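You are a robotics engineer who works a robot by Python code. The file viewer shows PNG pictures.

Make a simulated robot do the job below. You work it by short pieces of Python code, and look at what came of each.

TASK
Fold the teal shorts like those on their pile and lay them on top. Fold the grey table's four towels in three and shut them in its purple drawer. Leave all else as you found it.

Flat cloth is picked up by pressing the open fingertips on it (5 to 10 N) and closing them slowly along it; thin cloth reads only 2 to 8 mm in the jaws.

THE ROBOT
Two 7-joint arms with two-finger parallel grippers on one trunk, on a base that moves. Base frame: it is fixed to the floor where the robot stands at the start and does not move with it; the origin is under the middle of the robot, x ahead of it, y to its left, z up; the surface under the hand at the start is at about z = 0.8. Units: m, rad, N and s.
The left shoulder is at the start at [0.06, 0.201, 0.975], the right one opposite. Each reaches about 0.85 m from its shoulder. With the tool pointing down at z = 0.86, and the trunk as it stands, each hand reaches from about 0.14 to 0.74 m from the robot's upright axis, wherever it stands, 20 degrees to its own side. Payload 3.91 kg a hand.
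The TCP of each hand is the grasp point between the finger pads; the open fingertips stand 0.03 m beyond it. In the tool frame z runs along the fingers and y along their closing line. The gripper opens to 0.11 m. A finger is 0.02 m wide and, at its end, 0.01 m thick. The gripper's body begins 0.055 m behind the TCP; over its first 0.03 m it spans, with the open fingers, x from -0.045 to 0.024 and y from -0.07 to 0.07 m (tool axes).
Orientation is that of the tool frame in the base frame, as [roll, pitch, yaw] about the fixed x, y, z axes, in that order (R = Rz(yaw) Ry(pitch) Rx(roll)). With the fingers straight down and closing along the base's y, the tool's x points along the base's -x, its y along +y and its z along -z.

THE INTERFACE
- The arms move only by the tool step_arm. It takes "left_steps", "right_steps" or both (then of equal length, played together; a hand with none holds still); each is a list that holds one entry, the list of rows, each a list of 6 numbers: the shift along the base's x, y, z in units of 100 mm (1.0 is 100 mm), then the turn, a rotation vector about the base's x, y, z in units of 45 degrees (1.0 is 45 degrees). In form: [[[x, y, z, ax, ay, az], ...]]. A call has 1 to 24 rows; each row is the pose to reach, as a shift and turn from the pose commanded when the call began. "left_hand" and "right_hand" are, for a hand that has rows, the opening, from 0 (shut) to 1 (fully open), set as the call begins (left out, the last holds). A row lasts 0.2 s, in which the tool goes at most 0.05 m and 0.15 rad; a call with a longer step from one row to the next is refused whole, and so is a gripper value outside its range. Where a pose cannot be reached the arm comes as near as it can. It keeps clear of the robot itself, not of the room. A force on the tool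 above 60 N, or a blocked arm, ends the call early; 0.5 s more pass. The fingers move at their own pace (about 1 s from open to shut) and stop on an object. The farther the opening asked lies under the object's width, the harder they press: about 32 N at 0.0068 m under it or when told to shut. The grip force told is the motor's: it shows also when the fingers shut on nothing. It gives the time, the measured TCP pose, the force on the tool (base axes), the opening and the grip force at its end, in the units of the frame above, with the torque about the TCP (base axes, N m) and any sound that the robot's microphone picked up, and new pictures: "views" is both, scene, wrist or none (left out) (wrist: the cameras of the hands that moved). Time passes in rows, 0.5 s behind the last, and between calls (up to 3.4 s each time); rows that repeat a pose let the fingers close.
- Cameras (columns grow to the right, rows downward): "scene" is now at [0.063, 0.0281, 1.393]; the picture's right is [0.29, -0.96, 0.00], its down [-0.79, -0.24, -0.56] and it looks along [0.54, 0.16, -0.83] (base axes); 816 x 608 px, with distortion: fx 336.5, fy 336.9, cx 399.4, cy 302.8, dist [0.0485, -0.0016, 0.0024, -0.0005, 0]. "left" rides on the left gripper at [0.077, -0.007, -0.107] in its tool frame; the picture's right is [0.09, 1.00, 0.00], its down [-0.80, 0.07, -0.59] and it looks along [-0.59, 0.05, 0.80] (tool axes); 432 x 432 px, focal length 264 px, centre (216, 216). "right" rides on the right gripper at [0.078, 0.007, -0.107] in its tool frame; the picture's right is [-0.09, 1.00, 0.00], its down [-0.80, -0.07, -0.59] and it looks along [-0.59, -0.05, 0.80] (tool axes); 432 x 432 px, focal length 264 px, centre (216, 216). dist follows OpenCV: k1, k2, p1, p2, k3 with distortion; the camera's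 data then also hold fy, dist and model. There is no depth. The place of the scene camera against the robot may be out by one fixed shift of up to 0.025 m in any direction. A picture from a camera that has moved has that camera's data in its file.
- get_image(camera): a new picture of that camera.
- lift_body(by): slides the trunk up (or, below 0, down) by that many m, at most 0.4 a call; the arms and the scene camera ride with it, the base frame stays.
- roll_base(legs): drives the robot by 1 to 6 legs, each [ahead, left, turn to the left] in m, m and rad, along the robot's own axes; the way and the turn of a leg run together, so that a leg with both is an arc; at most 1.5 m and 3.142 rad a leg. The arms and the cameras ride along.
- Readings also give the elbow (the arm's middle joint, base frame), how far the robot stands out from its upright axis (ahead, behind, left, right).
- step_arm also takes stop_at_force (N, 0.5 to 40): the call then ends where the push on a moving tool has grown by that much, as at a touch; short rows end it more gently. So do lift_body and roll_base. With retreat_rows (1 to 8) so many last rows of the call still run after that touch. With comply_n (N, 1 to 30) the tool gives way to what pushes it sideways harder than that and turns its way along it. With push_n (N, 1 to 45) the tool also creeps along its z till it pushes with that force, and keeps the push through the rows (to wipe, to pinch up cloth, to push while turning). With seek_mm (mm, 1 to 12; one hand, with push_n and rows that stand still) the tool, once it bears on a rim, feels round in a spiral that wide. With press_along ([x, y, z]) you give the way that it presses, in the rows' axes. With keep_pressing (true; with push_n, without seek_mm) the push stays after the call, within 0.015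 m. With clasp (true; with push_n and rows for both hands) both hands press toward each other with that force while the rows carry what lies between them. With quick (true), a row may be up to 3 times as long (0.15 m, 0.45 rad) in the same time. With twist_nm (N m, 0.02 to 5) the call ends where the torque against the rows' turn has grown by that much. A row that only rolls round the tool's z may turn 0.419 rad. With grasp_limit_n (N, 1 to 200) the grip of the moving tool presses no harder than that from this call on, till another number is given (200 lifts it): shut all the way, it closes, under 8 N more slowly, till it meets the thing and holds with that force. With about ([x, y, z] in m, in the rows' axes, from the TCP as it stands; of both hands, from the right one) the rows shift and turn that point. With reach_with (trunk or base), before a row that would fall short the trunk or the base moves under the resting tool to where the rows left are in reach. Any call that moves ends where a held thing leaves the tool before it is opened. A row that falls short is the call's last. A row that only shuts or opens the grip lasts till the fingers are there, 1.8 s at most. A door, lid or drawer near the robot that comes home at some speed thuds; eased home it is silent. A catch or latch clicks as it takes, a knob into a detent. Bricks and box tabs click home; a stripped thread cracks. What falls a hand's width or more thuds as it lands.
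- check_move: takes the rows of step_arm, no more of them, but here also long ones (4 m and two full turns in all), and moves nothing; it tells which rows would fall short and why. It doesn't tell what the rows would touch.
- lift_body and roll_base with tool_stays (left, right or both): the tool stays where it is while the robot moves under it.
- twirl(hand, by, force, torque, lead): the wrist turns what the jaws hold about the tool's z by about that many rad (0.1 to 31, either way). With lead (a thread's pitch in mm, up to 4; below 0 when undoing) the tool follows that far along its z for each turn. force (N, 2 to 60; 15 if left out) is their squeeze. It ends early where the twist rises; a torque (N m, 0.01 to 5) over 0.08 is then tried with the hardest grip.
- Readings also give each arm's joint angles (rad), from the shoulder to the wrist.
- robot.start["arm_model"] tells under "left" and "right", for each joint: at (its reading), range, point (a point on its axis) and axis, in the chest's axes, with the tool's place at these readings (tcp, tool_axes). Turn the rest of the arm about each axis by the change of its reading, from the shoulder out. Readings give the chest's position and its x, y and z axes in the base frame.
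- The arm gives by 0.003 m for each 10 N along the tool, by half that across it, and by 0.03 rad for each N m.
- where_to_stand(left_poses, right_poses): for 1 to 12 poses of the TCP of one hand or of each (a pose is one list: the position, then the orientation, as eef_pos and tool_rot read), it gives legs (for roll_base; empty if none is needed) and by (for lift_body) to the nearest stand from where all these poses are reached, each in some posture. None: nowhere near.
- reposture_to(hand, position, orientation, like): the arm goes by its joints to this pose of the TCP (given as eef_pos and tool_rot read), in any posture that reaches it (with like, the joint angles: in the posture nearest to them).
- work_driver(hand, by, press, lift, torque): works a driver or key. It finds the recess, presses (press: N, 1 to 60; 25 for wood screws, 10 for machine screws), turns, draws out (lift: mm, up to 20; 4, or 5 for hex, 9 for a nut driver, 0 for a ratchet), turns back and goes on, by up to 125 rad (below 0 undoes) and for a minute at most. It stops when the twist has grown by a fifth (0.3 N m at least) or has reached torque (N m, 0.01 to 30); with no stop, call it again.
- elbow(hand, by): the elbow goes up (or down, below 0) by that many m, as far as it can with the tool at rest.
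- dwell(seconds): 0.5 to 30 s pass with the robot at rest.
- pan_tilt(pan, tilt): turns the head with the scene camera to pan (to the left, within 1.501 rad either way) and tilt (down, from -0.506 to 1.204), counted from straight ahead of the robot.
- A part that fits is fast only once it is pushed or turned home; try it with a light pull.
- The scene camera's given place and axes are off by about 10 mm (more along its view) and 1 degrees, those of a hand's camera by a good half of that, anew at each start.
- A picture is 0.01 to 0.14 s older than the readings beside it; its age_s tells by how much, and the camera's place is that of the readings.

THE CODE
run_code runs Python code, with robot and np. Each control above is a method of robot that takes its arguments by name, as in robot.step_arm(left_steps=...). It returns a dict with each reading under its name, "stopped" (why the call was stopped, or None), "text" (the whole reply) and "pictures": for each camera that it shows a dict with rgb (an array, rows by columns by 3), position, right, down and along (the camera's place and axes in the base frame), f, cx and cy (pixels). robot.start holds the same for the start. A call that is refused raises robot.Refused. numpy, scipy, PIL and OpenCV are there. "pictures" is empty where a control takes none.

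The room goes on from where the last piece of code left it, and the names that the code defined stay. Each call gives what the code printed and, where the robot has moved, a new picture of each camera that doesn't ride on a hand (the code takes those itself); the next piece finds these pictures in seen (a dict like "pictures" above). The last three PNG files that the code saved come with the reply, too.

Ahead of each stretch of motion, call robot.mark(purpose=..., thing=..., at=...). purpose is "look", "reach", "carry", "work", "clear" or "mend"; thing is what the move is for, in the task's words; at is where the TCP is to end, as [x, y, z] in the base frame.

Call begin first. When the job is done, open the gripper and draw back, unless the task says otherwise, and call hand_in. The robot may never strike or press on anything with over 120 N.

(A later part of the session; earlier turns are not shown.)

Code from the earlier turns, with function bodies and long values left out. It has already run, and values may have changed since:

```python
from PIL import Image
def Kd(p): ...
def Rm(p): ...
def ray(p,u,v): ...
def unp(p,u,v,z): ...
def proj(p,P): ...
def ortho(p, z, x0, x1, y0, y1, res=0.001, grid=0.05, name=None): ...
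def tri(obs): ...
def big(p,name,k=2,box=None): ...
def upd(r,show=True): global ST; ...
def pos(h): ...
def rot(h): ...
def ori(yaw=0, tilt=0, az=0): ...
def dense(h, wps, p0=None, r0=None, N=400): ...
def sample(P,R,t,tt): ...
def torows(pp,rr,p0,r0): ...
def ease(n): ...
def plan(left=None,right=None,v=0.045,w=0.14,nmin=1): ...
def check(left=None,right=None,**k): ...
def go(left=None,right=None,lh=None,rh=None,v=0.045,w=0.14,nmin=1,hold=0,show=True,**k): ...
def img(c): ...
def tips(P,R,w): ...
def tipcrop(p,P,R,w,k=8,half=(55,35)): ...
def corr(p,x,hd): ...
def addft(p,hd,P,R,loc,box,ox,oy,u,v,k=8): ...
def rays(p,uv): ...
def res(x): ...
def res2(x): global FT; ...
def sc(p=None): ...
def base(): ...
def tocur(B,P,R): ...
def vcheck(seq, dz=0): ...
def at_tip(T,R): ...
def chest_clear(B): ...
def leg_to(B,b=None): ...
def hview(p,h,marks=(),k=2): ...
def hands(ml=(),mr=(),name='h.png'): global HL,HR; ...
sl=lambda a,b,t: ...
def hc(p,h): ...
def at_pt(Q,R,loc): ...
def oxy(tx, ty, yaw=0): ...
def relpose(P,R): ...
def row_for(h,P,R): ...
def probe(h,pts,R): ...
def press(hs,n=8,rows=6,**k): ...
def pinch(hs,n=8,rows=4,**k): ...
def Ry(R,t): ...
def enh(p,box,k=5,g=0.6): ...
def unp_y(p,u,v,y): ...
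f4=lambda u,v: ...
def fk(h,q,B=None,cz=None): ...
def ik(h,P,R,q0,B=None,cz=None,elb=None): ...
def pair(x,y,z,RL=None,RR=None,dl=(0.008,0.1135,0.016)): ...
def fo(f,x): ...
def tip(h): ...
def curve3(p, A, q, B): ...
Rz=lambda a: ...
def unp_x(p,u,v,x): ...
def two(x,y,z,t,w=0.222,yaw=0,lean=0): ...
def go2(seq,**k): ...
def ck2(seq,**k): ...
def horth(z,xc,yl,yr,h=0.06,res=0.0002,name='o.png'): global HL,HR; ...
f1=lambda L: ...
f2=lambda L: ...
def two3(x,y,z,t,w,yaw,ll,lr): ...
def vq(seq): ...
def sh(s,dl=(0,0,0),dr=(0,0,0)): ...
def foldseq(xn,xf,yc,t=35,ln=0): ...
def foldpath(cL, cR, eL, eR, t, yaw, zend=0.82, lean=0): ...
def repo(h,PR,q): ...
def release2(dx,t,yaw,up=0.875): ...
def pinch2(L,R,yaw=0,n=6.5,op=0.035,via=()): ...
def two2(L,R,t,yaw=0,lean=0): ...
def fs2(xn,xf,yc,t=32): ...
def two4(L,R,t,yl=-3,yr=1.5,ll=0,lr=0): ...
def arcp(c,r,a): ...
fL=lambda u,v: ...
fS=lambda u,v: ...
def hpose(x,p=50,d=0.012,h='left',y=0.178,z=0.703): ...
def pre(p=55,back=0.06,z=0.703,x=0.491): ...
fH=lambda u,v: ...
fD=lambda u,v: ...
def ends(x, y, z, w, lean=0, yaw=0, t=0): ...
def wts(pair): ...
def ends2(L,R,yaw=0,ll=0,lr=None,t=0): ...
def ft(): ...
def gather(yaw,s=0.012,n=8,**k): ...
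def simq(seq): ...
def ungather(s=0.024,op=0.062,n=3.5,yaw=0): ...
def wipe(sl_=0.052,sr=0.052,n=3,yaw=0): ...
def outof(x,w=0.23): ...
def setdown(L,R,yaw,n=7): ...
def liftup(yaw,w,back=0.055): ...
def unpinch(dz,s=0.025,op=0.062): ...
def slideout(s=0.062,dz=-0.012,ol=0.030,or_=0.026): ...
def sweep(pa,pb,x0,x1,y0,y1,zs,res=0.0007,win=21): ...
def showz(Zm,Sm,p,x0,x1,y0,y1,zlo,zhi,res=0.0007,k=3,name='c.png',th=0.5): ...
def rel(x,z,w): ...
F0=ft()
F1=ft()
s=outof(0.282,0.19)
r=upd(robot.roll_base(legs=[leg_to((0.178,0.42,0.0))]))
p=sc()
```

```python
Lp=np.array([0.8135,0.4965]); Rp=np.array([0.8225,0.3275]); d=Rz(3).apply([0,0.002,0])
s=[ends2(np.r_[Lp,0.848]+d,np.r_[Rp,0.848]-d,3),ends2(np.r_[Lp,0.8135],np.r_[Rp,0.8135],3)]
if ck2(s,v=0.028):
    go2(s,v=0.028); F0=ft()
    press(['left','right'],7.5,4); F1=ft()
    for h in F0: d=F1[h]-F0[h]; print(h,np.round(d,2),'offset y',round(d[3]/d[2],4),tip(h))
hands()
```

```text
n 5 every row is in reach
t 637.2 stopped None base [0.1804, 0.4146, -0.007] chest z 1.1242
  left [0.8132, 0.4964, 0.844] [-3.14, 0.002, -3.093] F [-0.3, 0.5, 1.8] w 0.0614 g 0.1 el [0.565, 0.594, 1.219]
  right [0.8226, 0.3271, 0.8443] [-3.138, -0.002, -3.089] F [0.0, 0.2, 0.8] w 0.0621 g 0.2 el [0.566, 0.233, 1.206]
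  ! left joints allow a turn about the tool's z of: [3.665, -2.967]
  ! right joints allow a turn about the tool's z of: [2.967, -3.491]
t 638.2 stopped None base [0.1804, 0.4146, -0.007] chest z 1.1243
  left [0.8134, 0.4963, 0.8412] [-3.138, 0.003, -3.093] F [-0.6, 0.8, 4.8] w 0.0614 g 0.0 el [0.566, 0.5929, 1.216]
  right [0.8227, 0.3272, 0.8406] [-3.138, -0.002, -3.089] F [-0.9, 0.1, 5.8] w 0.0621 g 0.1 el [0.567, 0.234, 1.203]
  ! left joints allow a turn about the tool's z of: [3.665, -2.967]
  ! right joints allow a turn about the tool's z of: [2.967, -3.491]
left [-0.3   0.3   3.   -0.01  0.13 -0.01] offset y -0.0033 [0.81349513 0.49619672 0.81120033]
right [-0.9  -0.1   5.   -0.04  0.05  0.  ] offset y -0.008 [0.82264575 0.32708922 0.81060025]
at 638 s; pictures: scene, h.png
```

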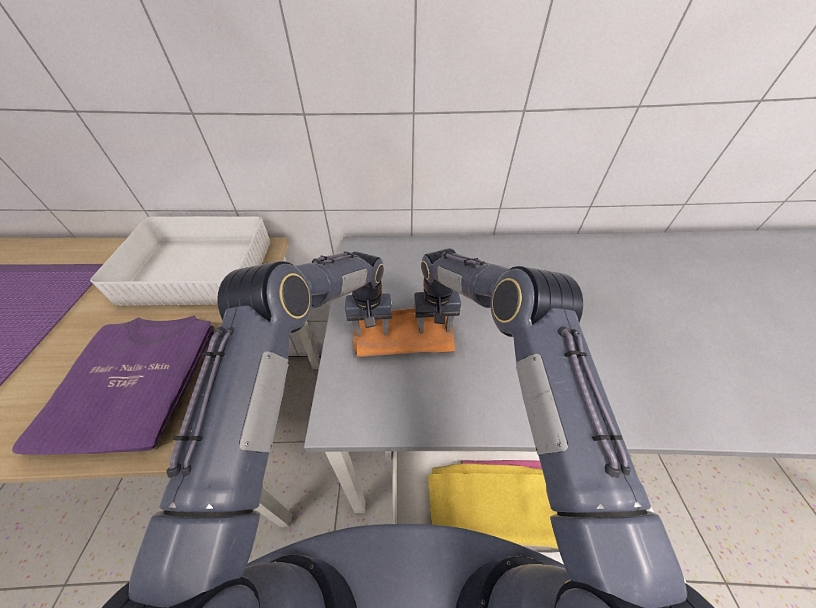

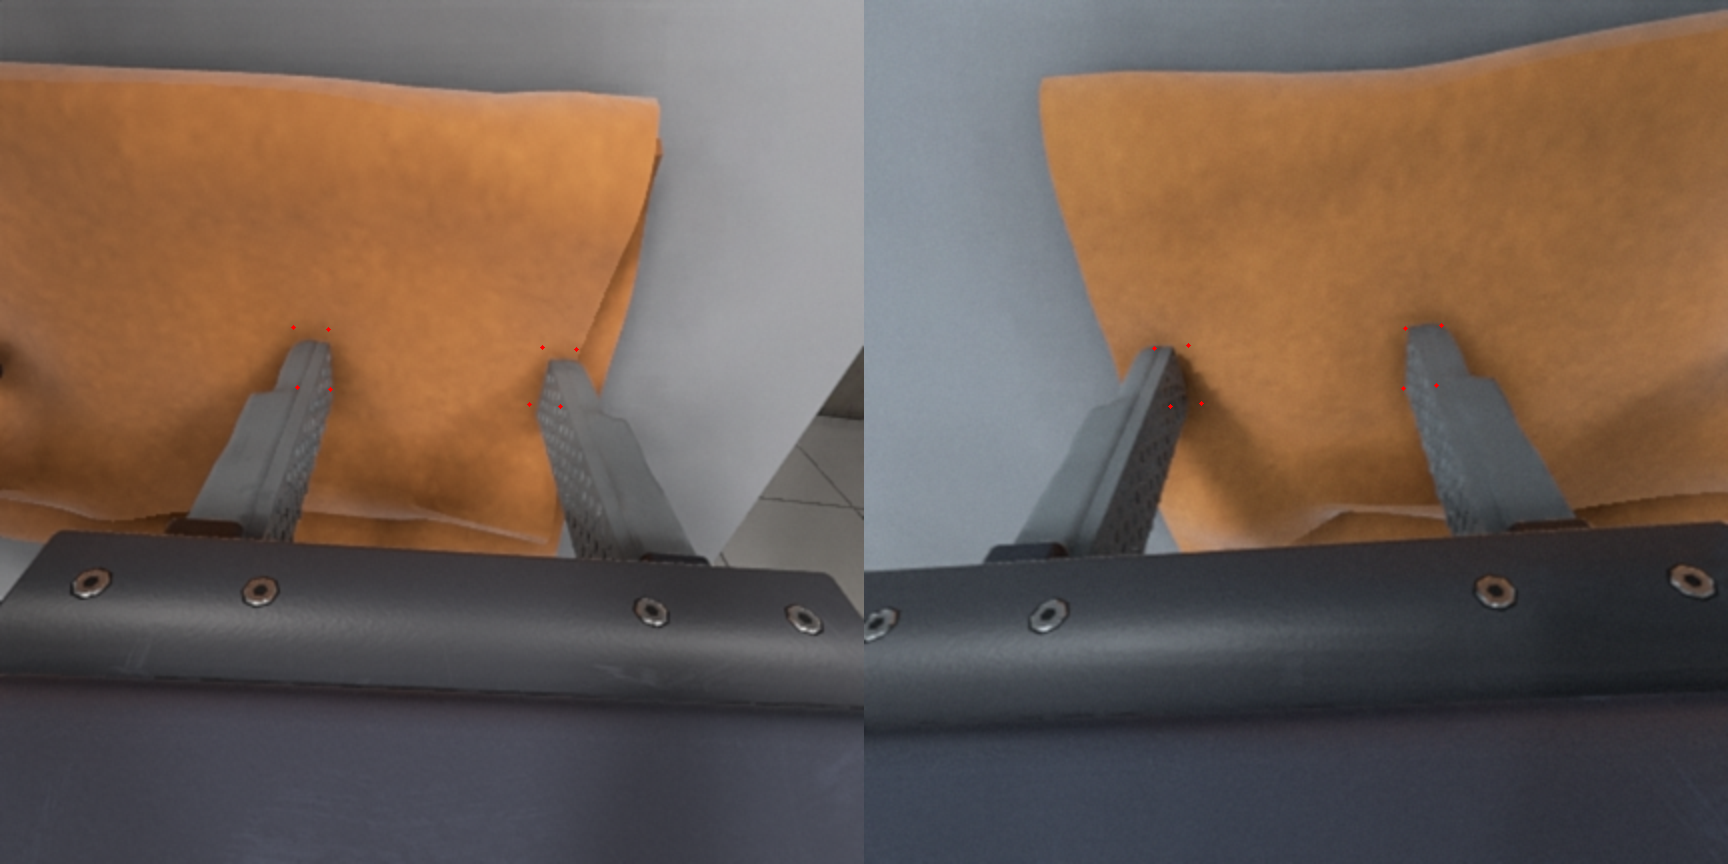

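```python
press(['left','right'],8,2); F1=ft()
for h in F0: d=F1[h]-F0[h]; print(h,np.round(d,2),tip(h))
r=gather(3,0.0135)
print(tip('left'),tip('right'))
hands()
```

```text
t 639.0 stopped None base [0.1804, 0.4146, -0.007] chest z 1.1242
  left [0.8134, 0.4963, 0.8404] [-3.138, 0.005, -3.093] F [-1.9, 0.6, 7.1] w 0.0614 g 0.2 el [0.566, 0.593, 1.215]
  right [0.8227, 0.3272, 0.84] [-3.138, -0.002, -3.089] F [-1.7, -0.1, 7.8] w 0.0621 g 0.0 el [0.567, 0.234, 1.202]
  ! left joints allow a turn about the tool's z of: [3.665, -2.967]
  ! right joints allow a turn about the tool's z of: [2.967, -3.491]
left [-1.6   0.1   5.3   0.    0.   -0.01] [0.81355506 0.49619963 0.81040057]
right [-1.7  -0.3   7.   -0.05  0.07  0.  ] [0.82264575 0.32708922 0.81000025]
t 641.1 stopped None base [0.1804, 0.4146, -0.007] chest z 1.1242
  left [0.8146, 0.4793, 0.8407] [-3.129, 0.0, -3.089] F [0.6, -4.8, 7.6] w 0.0141 g 30.6 el [0.566, 0.584, 1.21]
  right [0.8222, 0.3446, 0.841] [3.129, 0.005, -3.089] F [0.1, 7.1, 6.9] w 0.0125 g 31.9 el [0.566, 0.242, 1.201]
  ! left joints allow a turn about the tool's z of: [3.665, -2.967]
  ! right joints allow a turn about the tool's z of: [2.967, -3.491]
[0.81461986 0.47892275 0.81070238] [0.82232992 0.34498513 0.81100275]
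at 641 s; pictures: scene, h.png
```

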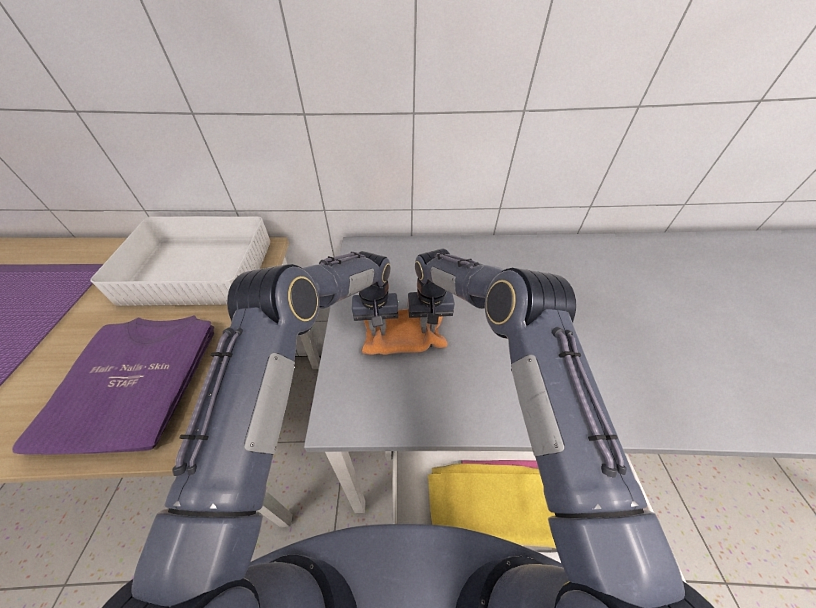

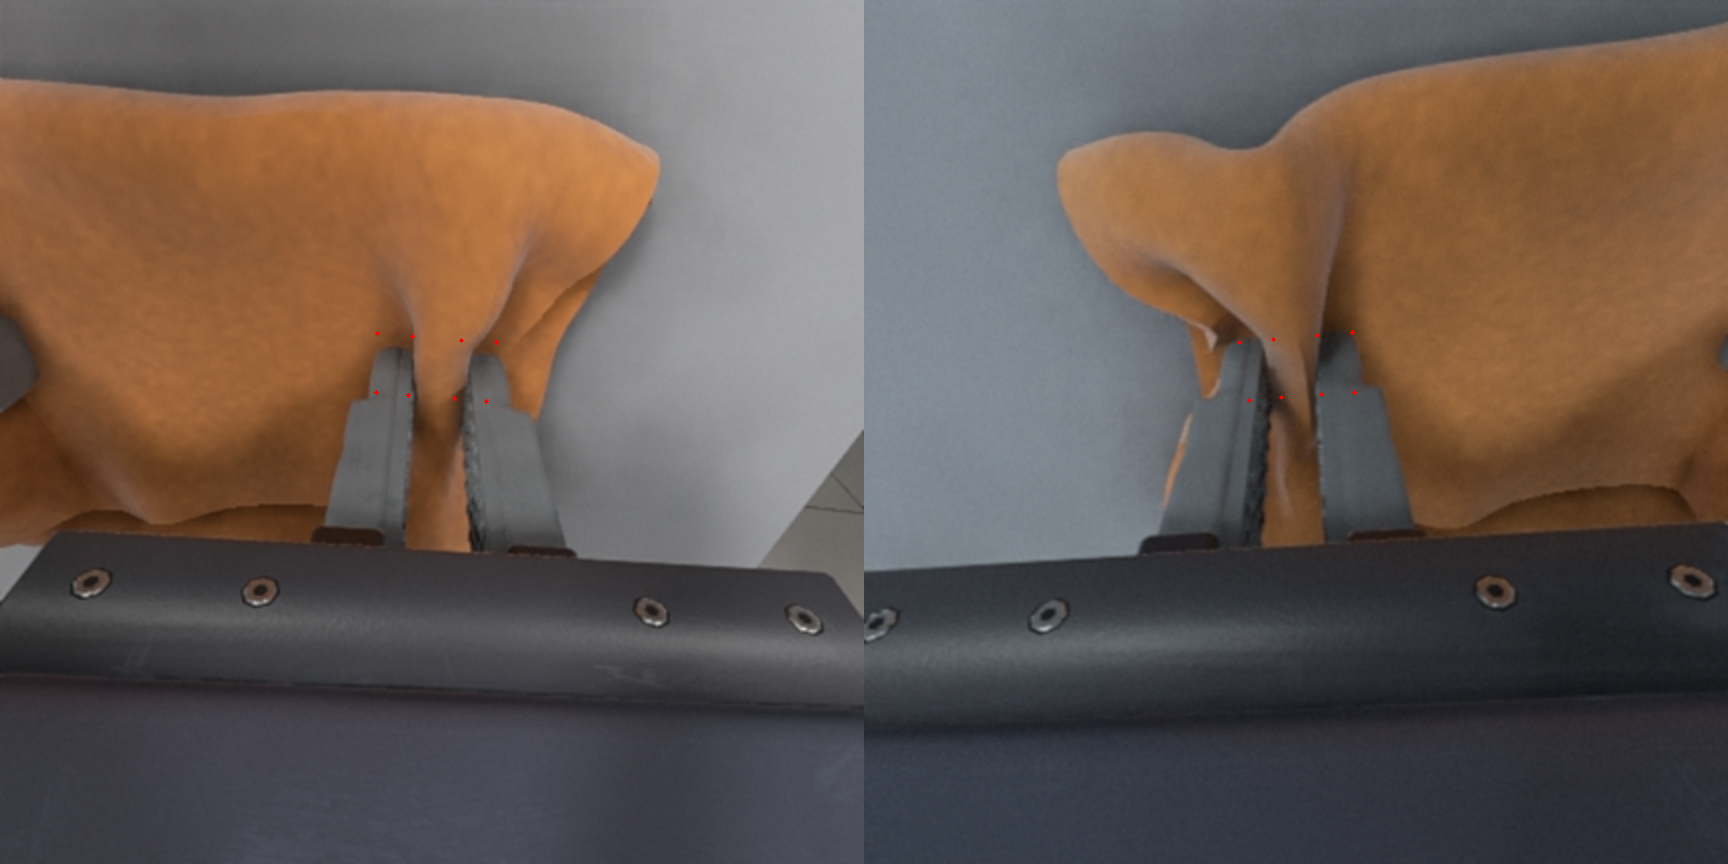

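```python
robot.mark(purpose='carry',thing='orange towel',at=[0.282,0.29,0.71])
r=liftup(3,0.134)
print(tip('left'),tip('right'))
hands()
p=sc(); big(p,'s.png',3,(280,220,560,440))
```

```text
n 6 every row is in reach
t 642.7 stopped None base [0.1804, 0.4146, -0.007] chest z 1.1241
  left [0.763, 0.4818, 0.9408] [-2.978, 0.0, 3.136] F [0.3, -2.4, 0.1] w 0.0134 g 29.2 el [0.524, 0.637, 1.308]
  right [0.7617, 0.3402, 0.9404] [2.983, -0.002, 3.138] F [-0.4, 3.4, -0.4] w 0.0122 g 28.9 el [0.521, 0.19, 1.309]
  ! left joints allow a turn about the tool's z of: [3.665, -3.316]
  ! right joints allow a turn about the tool's z of: [3.316, -3.665]
[0.76297267 0.47691416 0.91120054] [0.76165777 0.34493804 0.91077654]
at 643 s; pictures: scene, h.png, s.png
```

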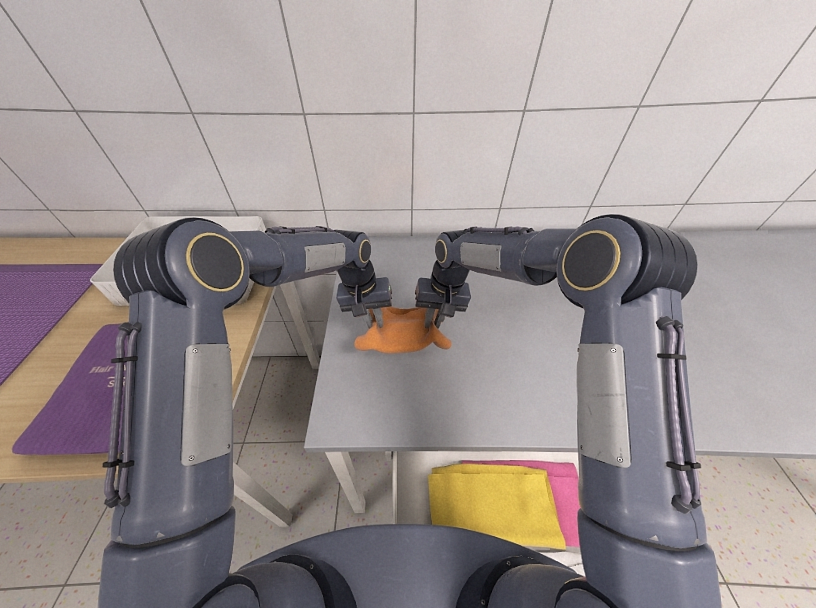

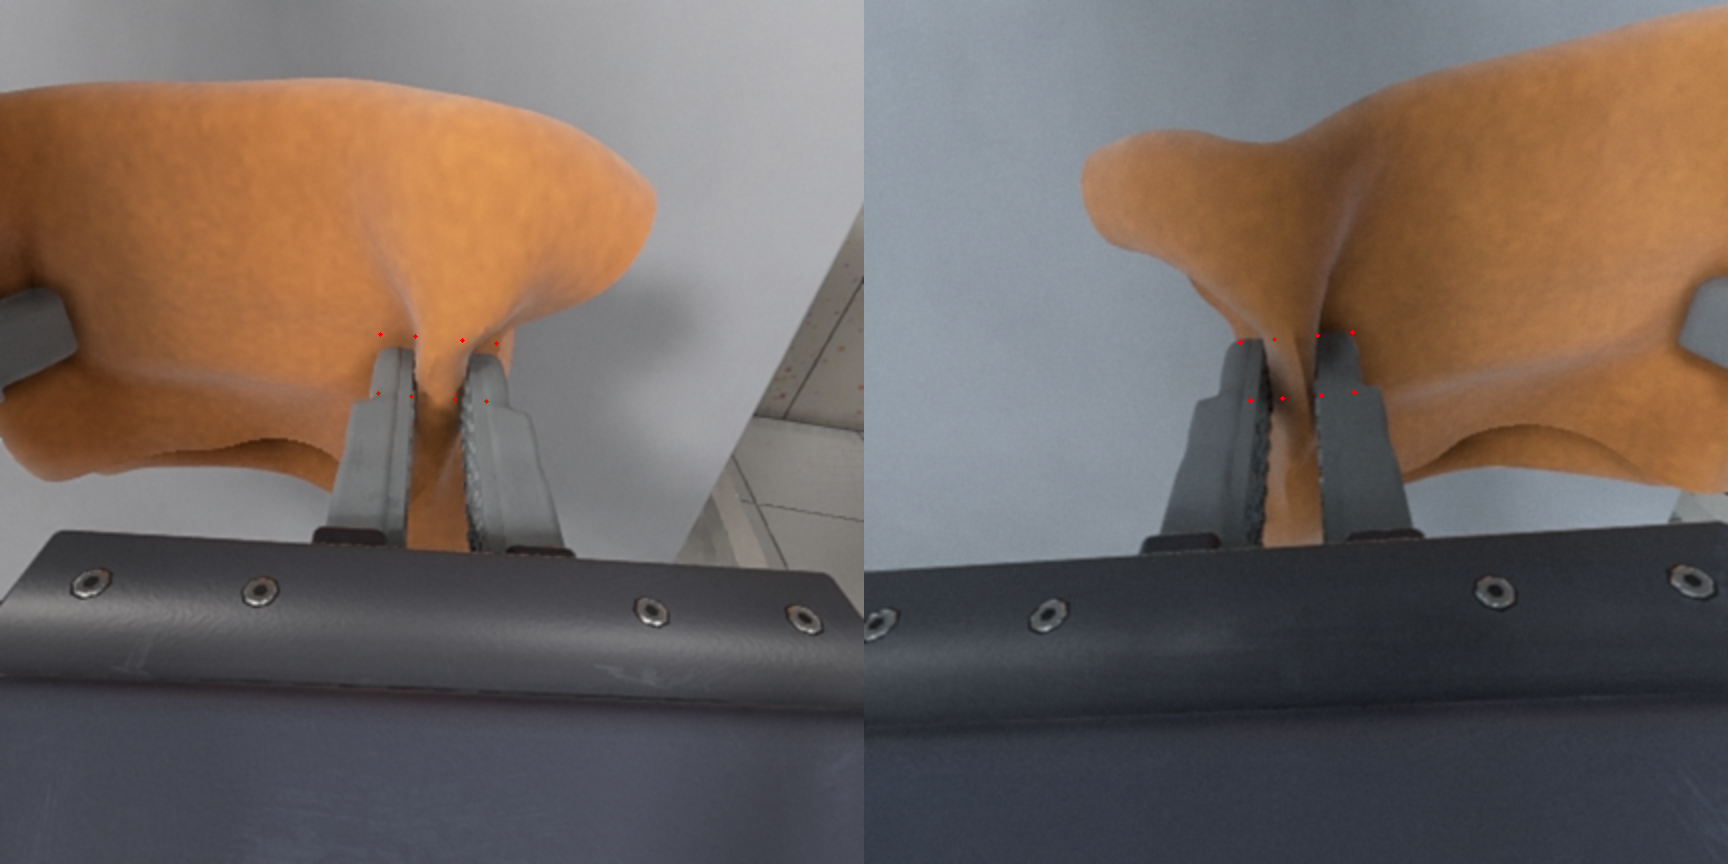

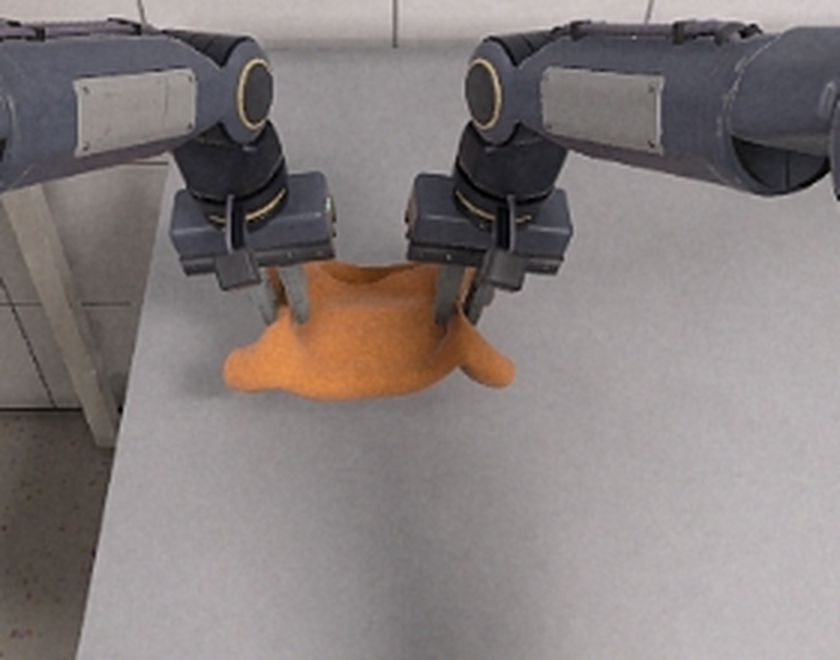

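```python
r=upd(robot.roll_base(legs=[leg_to((-0.158,0.205,0.0))]))
print(tip('left'),tip('right'),base())
p=sc(); Image.fromarray(ortho(p,0.672,0.10,0.62,-0.15,0.50,0.0007,0.05)).save('o.png')
hands()
```

```text
t 646.0 stopped None base [-0.1434, 0.2048, 0.007] chest z 1.1242
  left [0.4369, 0.2842, 0.9404] [-2.978, -0.002, -3.131] F [0.0, -2.2, 0.9] w 0.0134 g 28.1 el [0.196, 0.436, 1.308]
  right [0.4384, 0.1424, 0.9403] [2.976, -0.005, -3.129] F [-0.4, 3.4, -0.4] w 0.0122 g 29.0 el [0.201, -0.013, 1.308]
[0.43689256 0.27931373 0.9108006 ] [0.43818979 0.14734285 0.91071074] [-0.1434  0.2048  0.007 ]
at 646 s; pictures: scene, o.png, h.png
```

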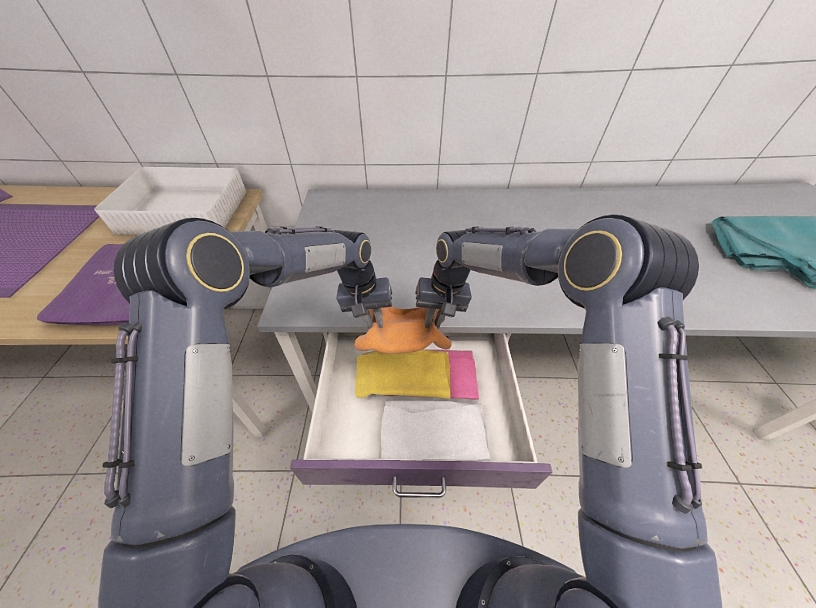

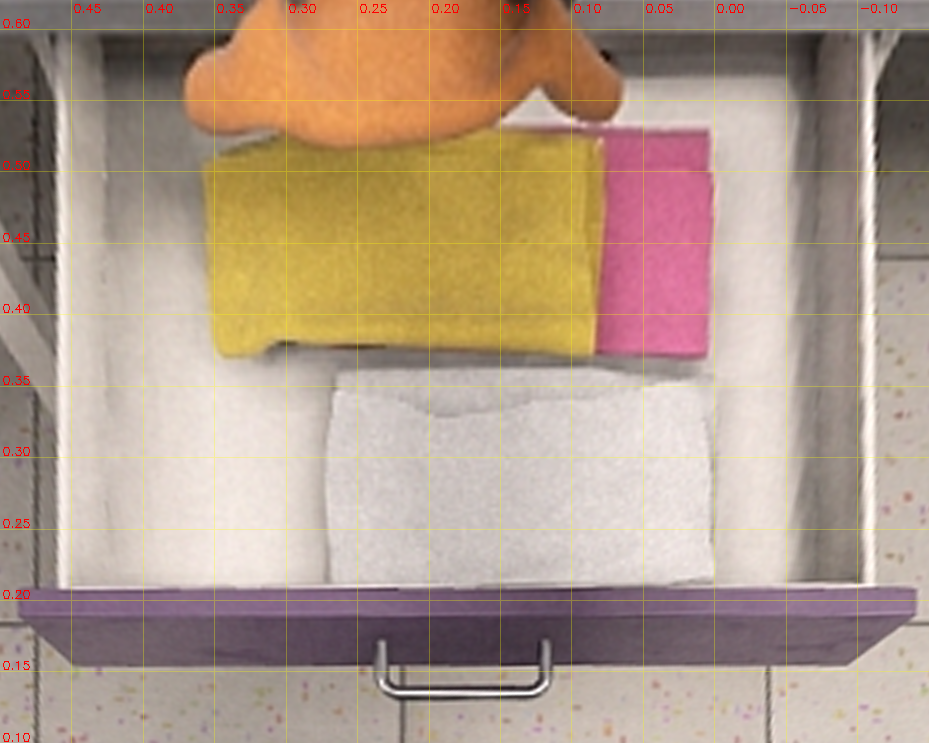

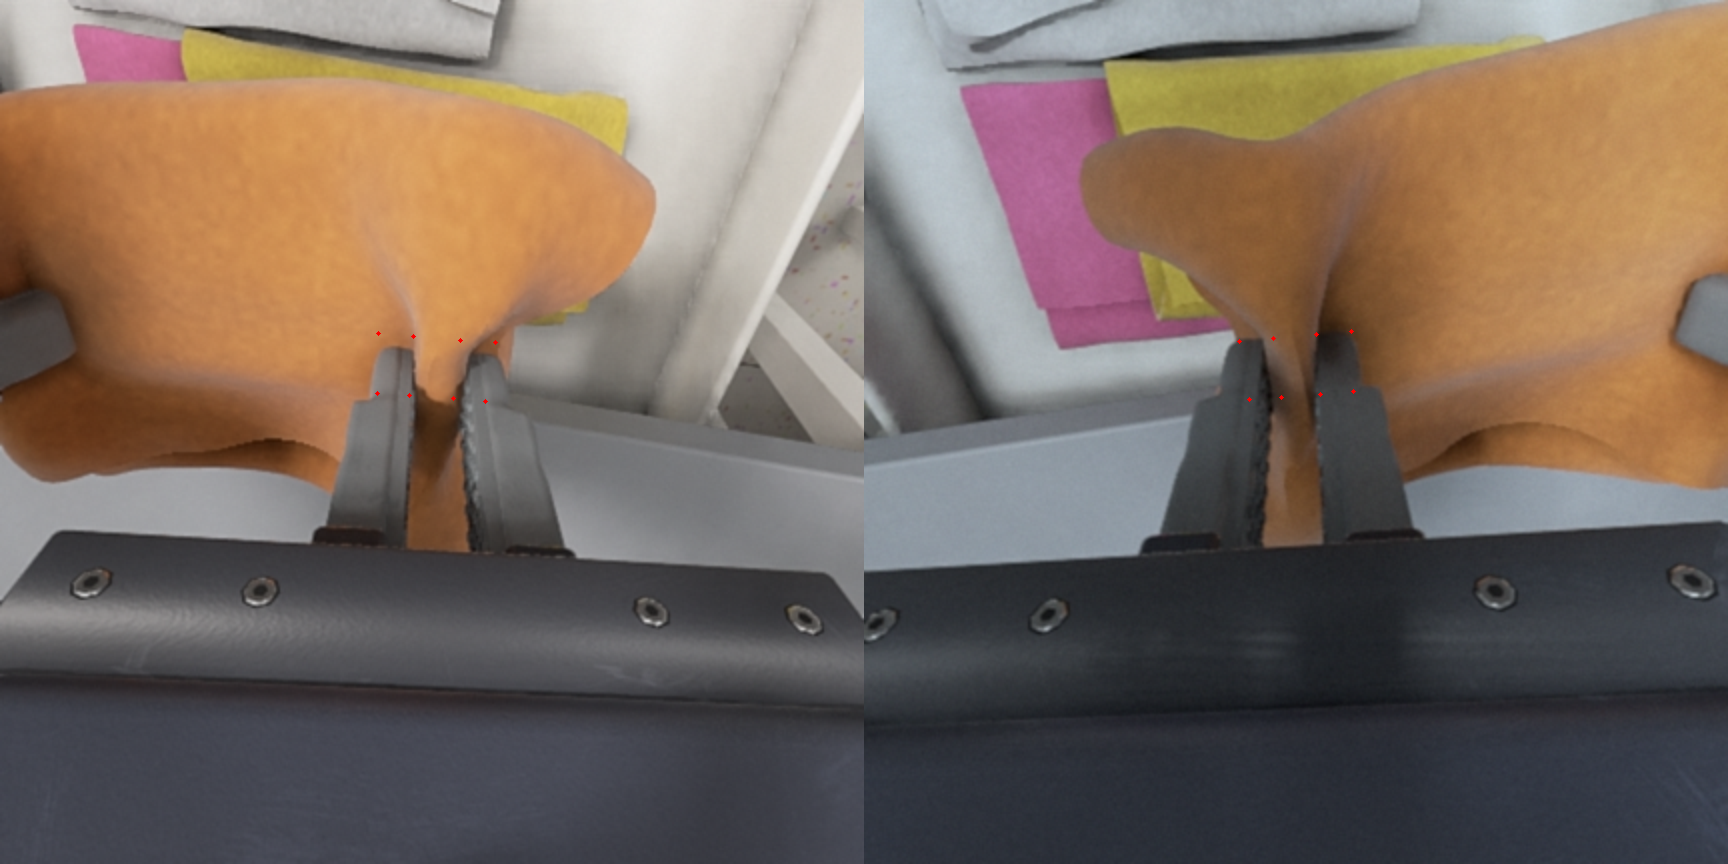

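```python
F0=ft()
s=[ends(0.36,0.207,0.885,0.129,9),
   ends2([0.30,0.265,0.835],[0.30,0.137,0.826],0,8,6,-1),
   ends2([0.282,0.260,0.775],[0.282,0.134,0.752],0,8,4,-2),
   ends2([0.281,0.258,0.722],[0.281,0.132,0.694],0,8,3,-2)]
s2=[ends2([0.281,0.2575,0.710],[0.281,0.132,0.680],0,8,3,-2)]
simq(s+s2)
if ck2(s+s2,v=0.03):
    r=go2(s+s2,v=0.03)
    F1=ft()
    for h in F0: d=F1[h]-F0[h]; print(h,np.round(d,2),tip(h))
    hands()
```

```text
[-0.18  0.91  0.04  1.59 -0.34  0.72  0.47] 0.0 [0.18 0.44 1.34] [-0.19  0.9   0.02  1.6  -0.32  0.7   0.46] 0.0 [ 0.18 -0.02  1.34]
[-0.24  0.96 -0.03  1.78 -0.38  0.5   0.56] 0.0 [0.18 0.41 1.33] [-0.26  0.96 -0.09  1.8  -0.37  0.48  0.56] 0.0 [0.19 0.01 1.33]
[-0.24  1.11 -0.07  1.78 -0.39  0.36  0.58] 0.0 [0.21 0.39 1.29] [-0.28  1.16 -0.16  1.77 -0.39  0.33  0.6 ] 0.0 [0.22 0.04 1.28]
[-0.22  1.25 -0.09  1.71 -0.41  0.28  0.58] 0.0 [0.23 0.38 1.25] [-0.26  1.33 -0.19  1.68 -0.4   0.26  0.61] 0.0 [0.24 0.06 1.23]
[-0.22  1.29 -0.1   1.69 -0.41  0.26  0.58] 0.0 [0.23 0.38 1.24] [-0.25  1.37 -0.2   1.65 -0.4   0.24  0.61] 0.0 [0.24 0.06 1.22]
n 13 every row is in reach
t 649.0 stopped None base [-0.1433, 0.2049, 0.007] chest z 1.1243
  left [0.2813, 0.2618, 0.7395] [-3.002, -0.033, 3.14] F [-0.3, 0.2, 0.5] w 0.0134 g 28.4 el [0.23, 0.375, 1.239]
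  right [0.2829, 0.1303, 0.7121] [3.082, -0.028, -3.138] F [1.2, -0.5, 7.5] w 0.0122 g 28.2 el [0.237, 0.06, 1.22]
  ! left joints allow a turn about the tool's z of: [4.189, -3.665]
  ! right joints allow a turn about the tool's z of: [3.665, -4.189]
left [-0.3   2.4  -0.4   0.01 -0.04  0.01] [0.28031316 0.25762737 0.70980799]
right [ 1.6  -3.9   7.9   0.11 -0.01  0.02] [0.28205519 0.1320837  0.68216499]
at 649 s; pictures: scene, h.png
```

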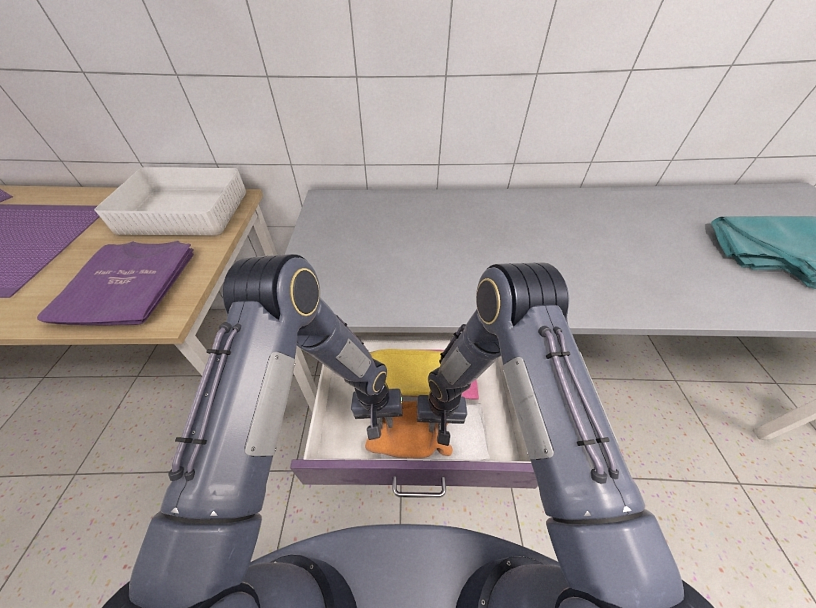

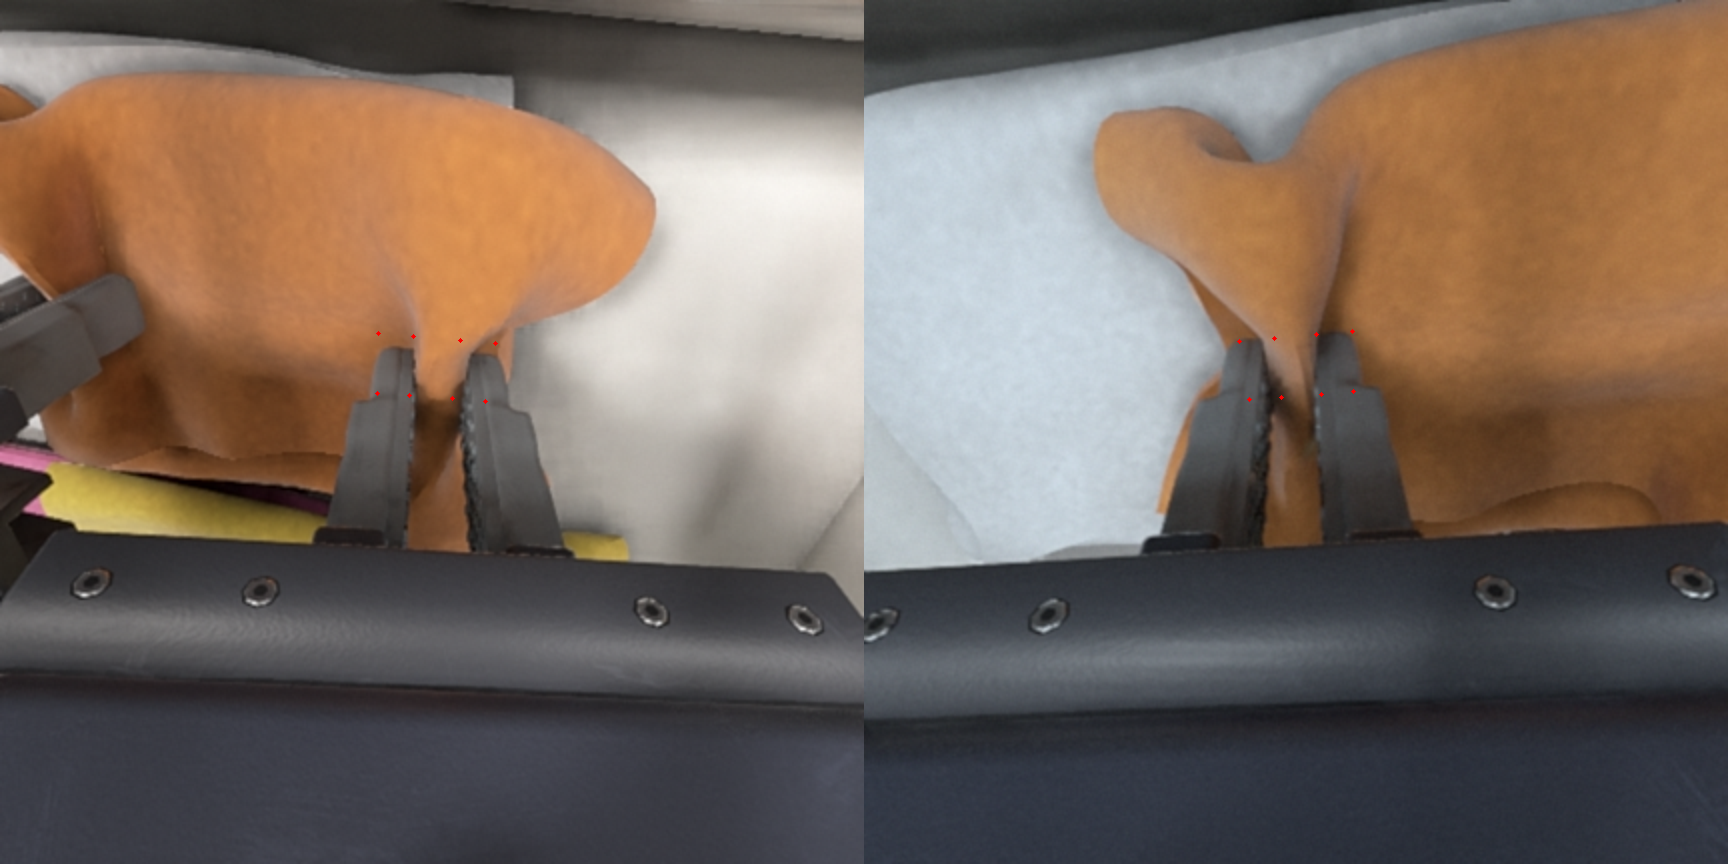

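```python
import cv2
def zoom(p,box,k=6,gam=0.8):
    a=p['rgb'][box[1]:box[3],box[0]:box[2]].astype(np.float32)/255
    a=cv2.resize(a,None,fx=k,fy=k,interpolation=cv2.INTER_CUBIC).clip(0,1)**gam
    return (a*255).astype(np.uint8)
A=np.mean([img('right')['rgb'].astype(float) for i in range(4)],0); B=np.mean([img('left')['rgb'].astype(float) for i in range(4)],0); C=np.mean([img('scene')['rgb'].astype(float) for i in range(4)],0)
Image.fromarray(zoom({'rgb':A},(90,30,270,280),5)).save('a.png')
Image.fromarray(zoom({'rgb':B},(0,30,140,280),5,0.65)).save('b.png')
Image.fromarray(zoom({'rgb':C},(350,380,500,470),8,0.8)).save('c.png')
```

```text
at 649 s; pictures: a.png, b.png, c.png
```

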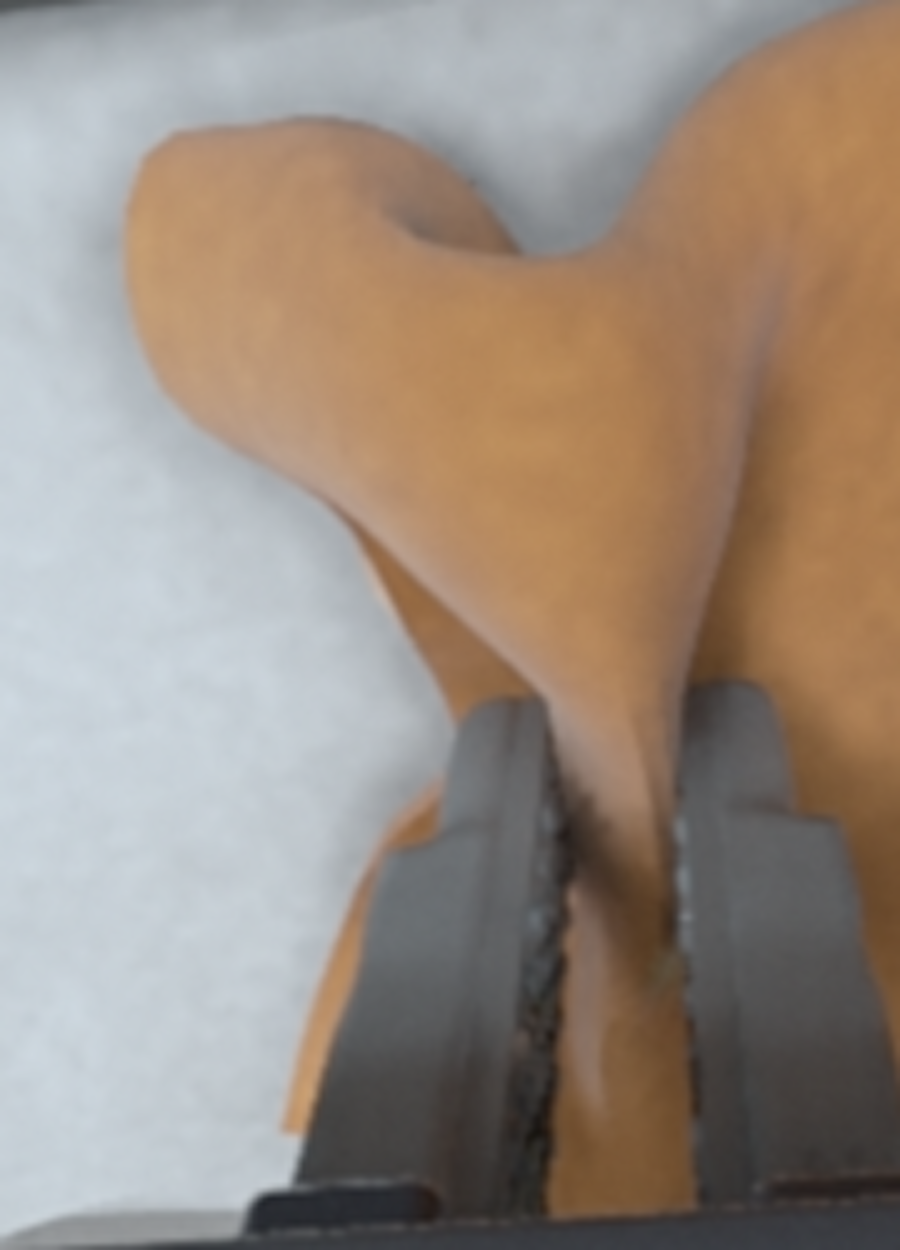

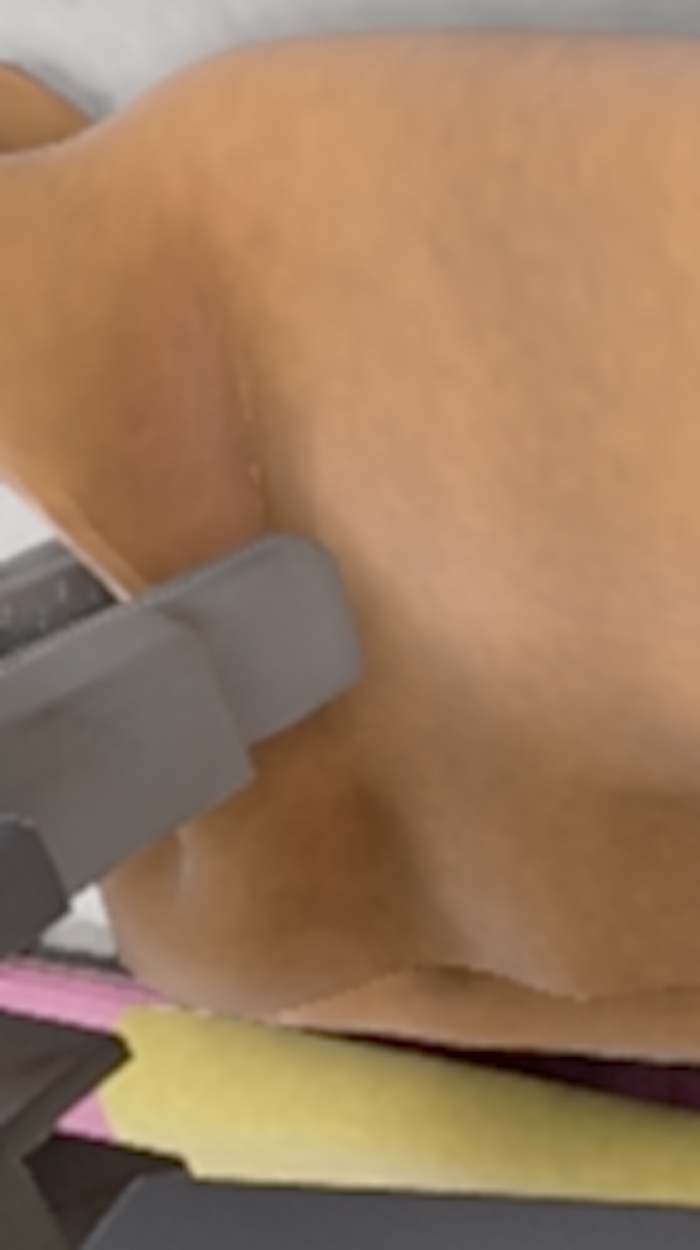

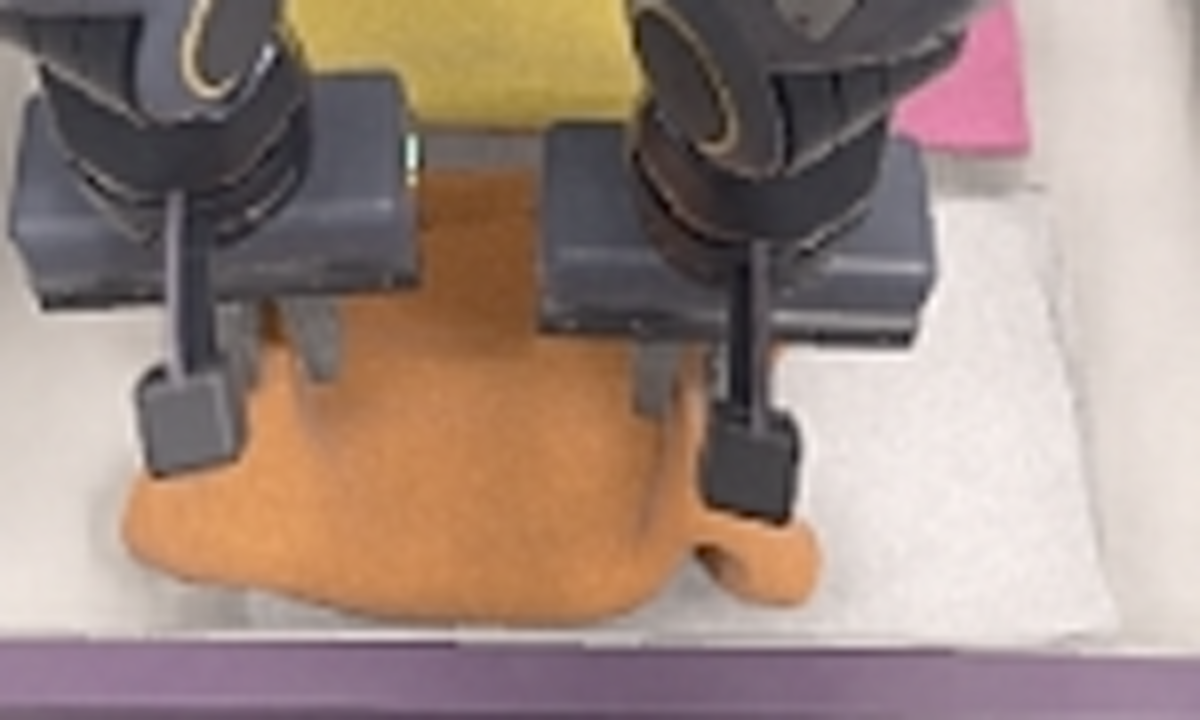

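```python
robot.mark(purpose='mend',thing='orange towel',at=[0.281,0.13,0.712])
s=[ends2([0.281,0.260,0.722],[0.281,0.132,0.704],0,9,2,-2),
   ends2([0.281,0.248,0.730],[0.281,0.120,0.716],0,10,1,-2),
   ends2([0.281,0.230,0.726],[0.281,0.102,0.707],0,10,0,-2)]
if ck2(s,v=0.016):
    r=go2(s,v=0.016)
    F1=ft()
    for h in F0: d=F1[h]-F0[h]; print(h,np.round(d,2),tip(h))
    hands()
```

```text
n 5 every row is in reach
t 651.0 stopped None base [-0.1433, 0.2049, 0.007] chest z 1.1242
  left [0.2823, 0.2355, 0.7557] [-2.965, -0.035, 3.14] F [-0.4, -0.3, 0.3] w 0.0134 g 28.1 el [0.226, 0.371, 1.248]
  right [0.281, 0.1025, 0.7353] [-3.14, -0.042, 3.136] F [-0.4, 1.9, 0.0] w 0.0122 g 28.4 el [0.23, 0.056, 1.244]
  ! left joints allow a turn about the tool's z of: [4.189, -3.665]
  ! right joints allow a turn about the tool's z of: [3.665, -4.189]
left [-0.4   1.9  -0.6   0.04 -0.06  0.  ] [0.28125815 0.23023137 0.72618465]
right [ 0.   -1.5   0.4   0.17 -0.01  0.  ] [0.27974012 0.10245927 0.70532649]
at 651 s; pictures: scene, h.png
```

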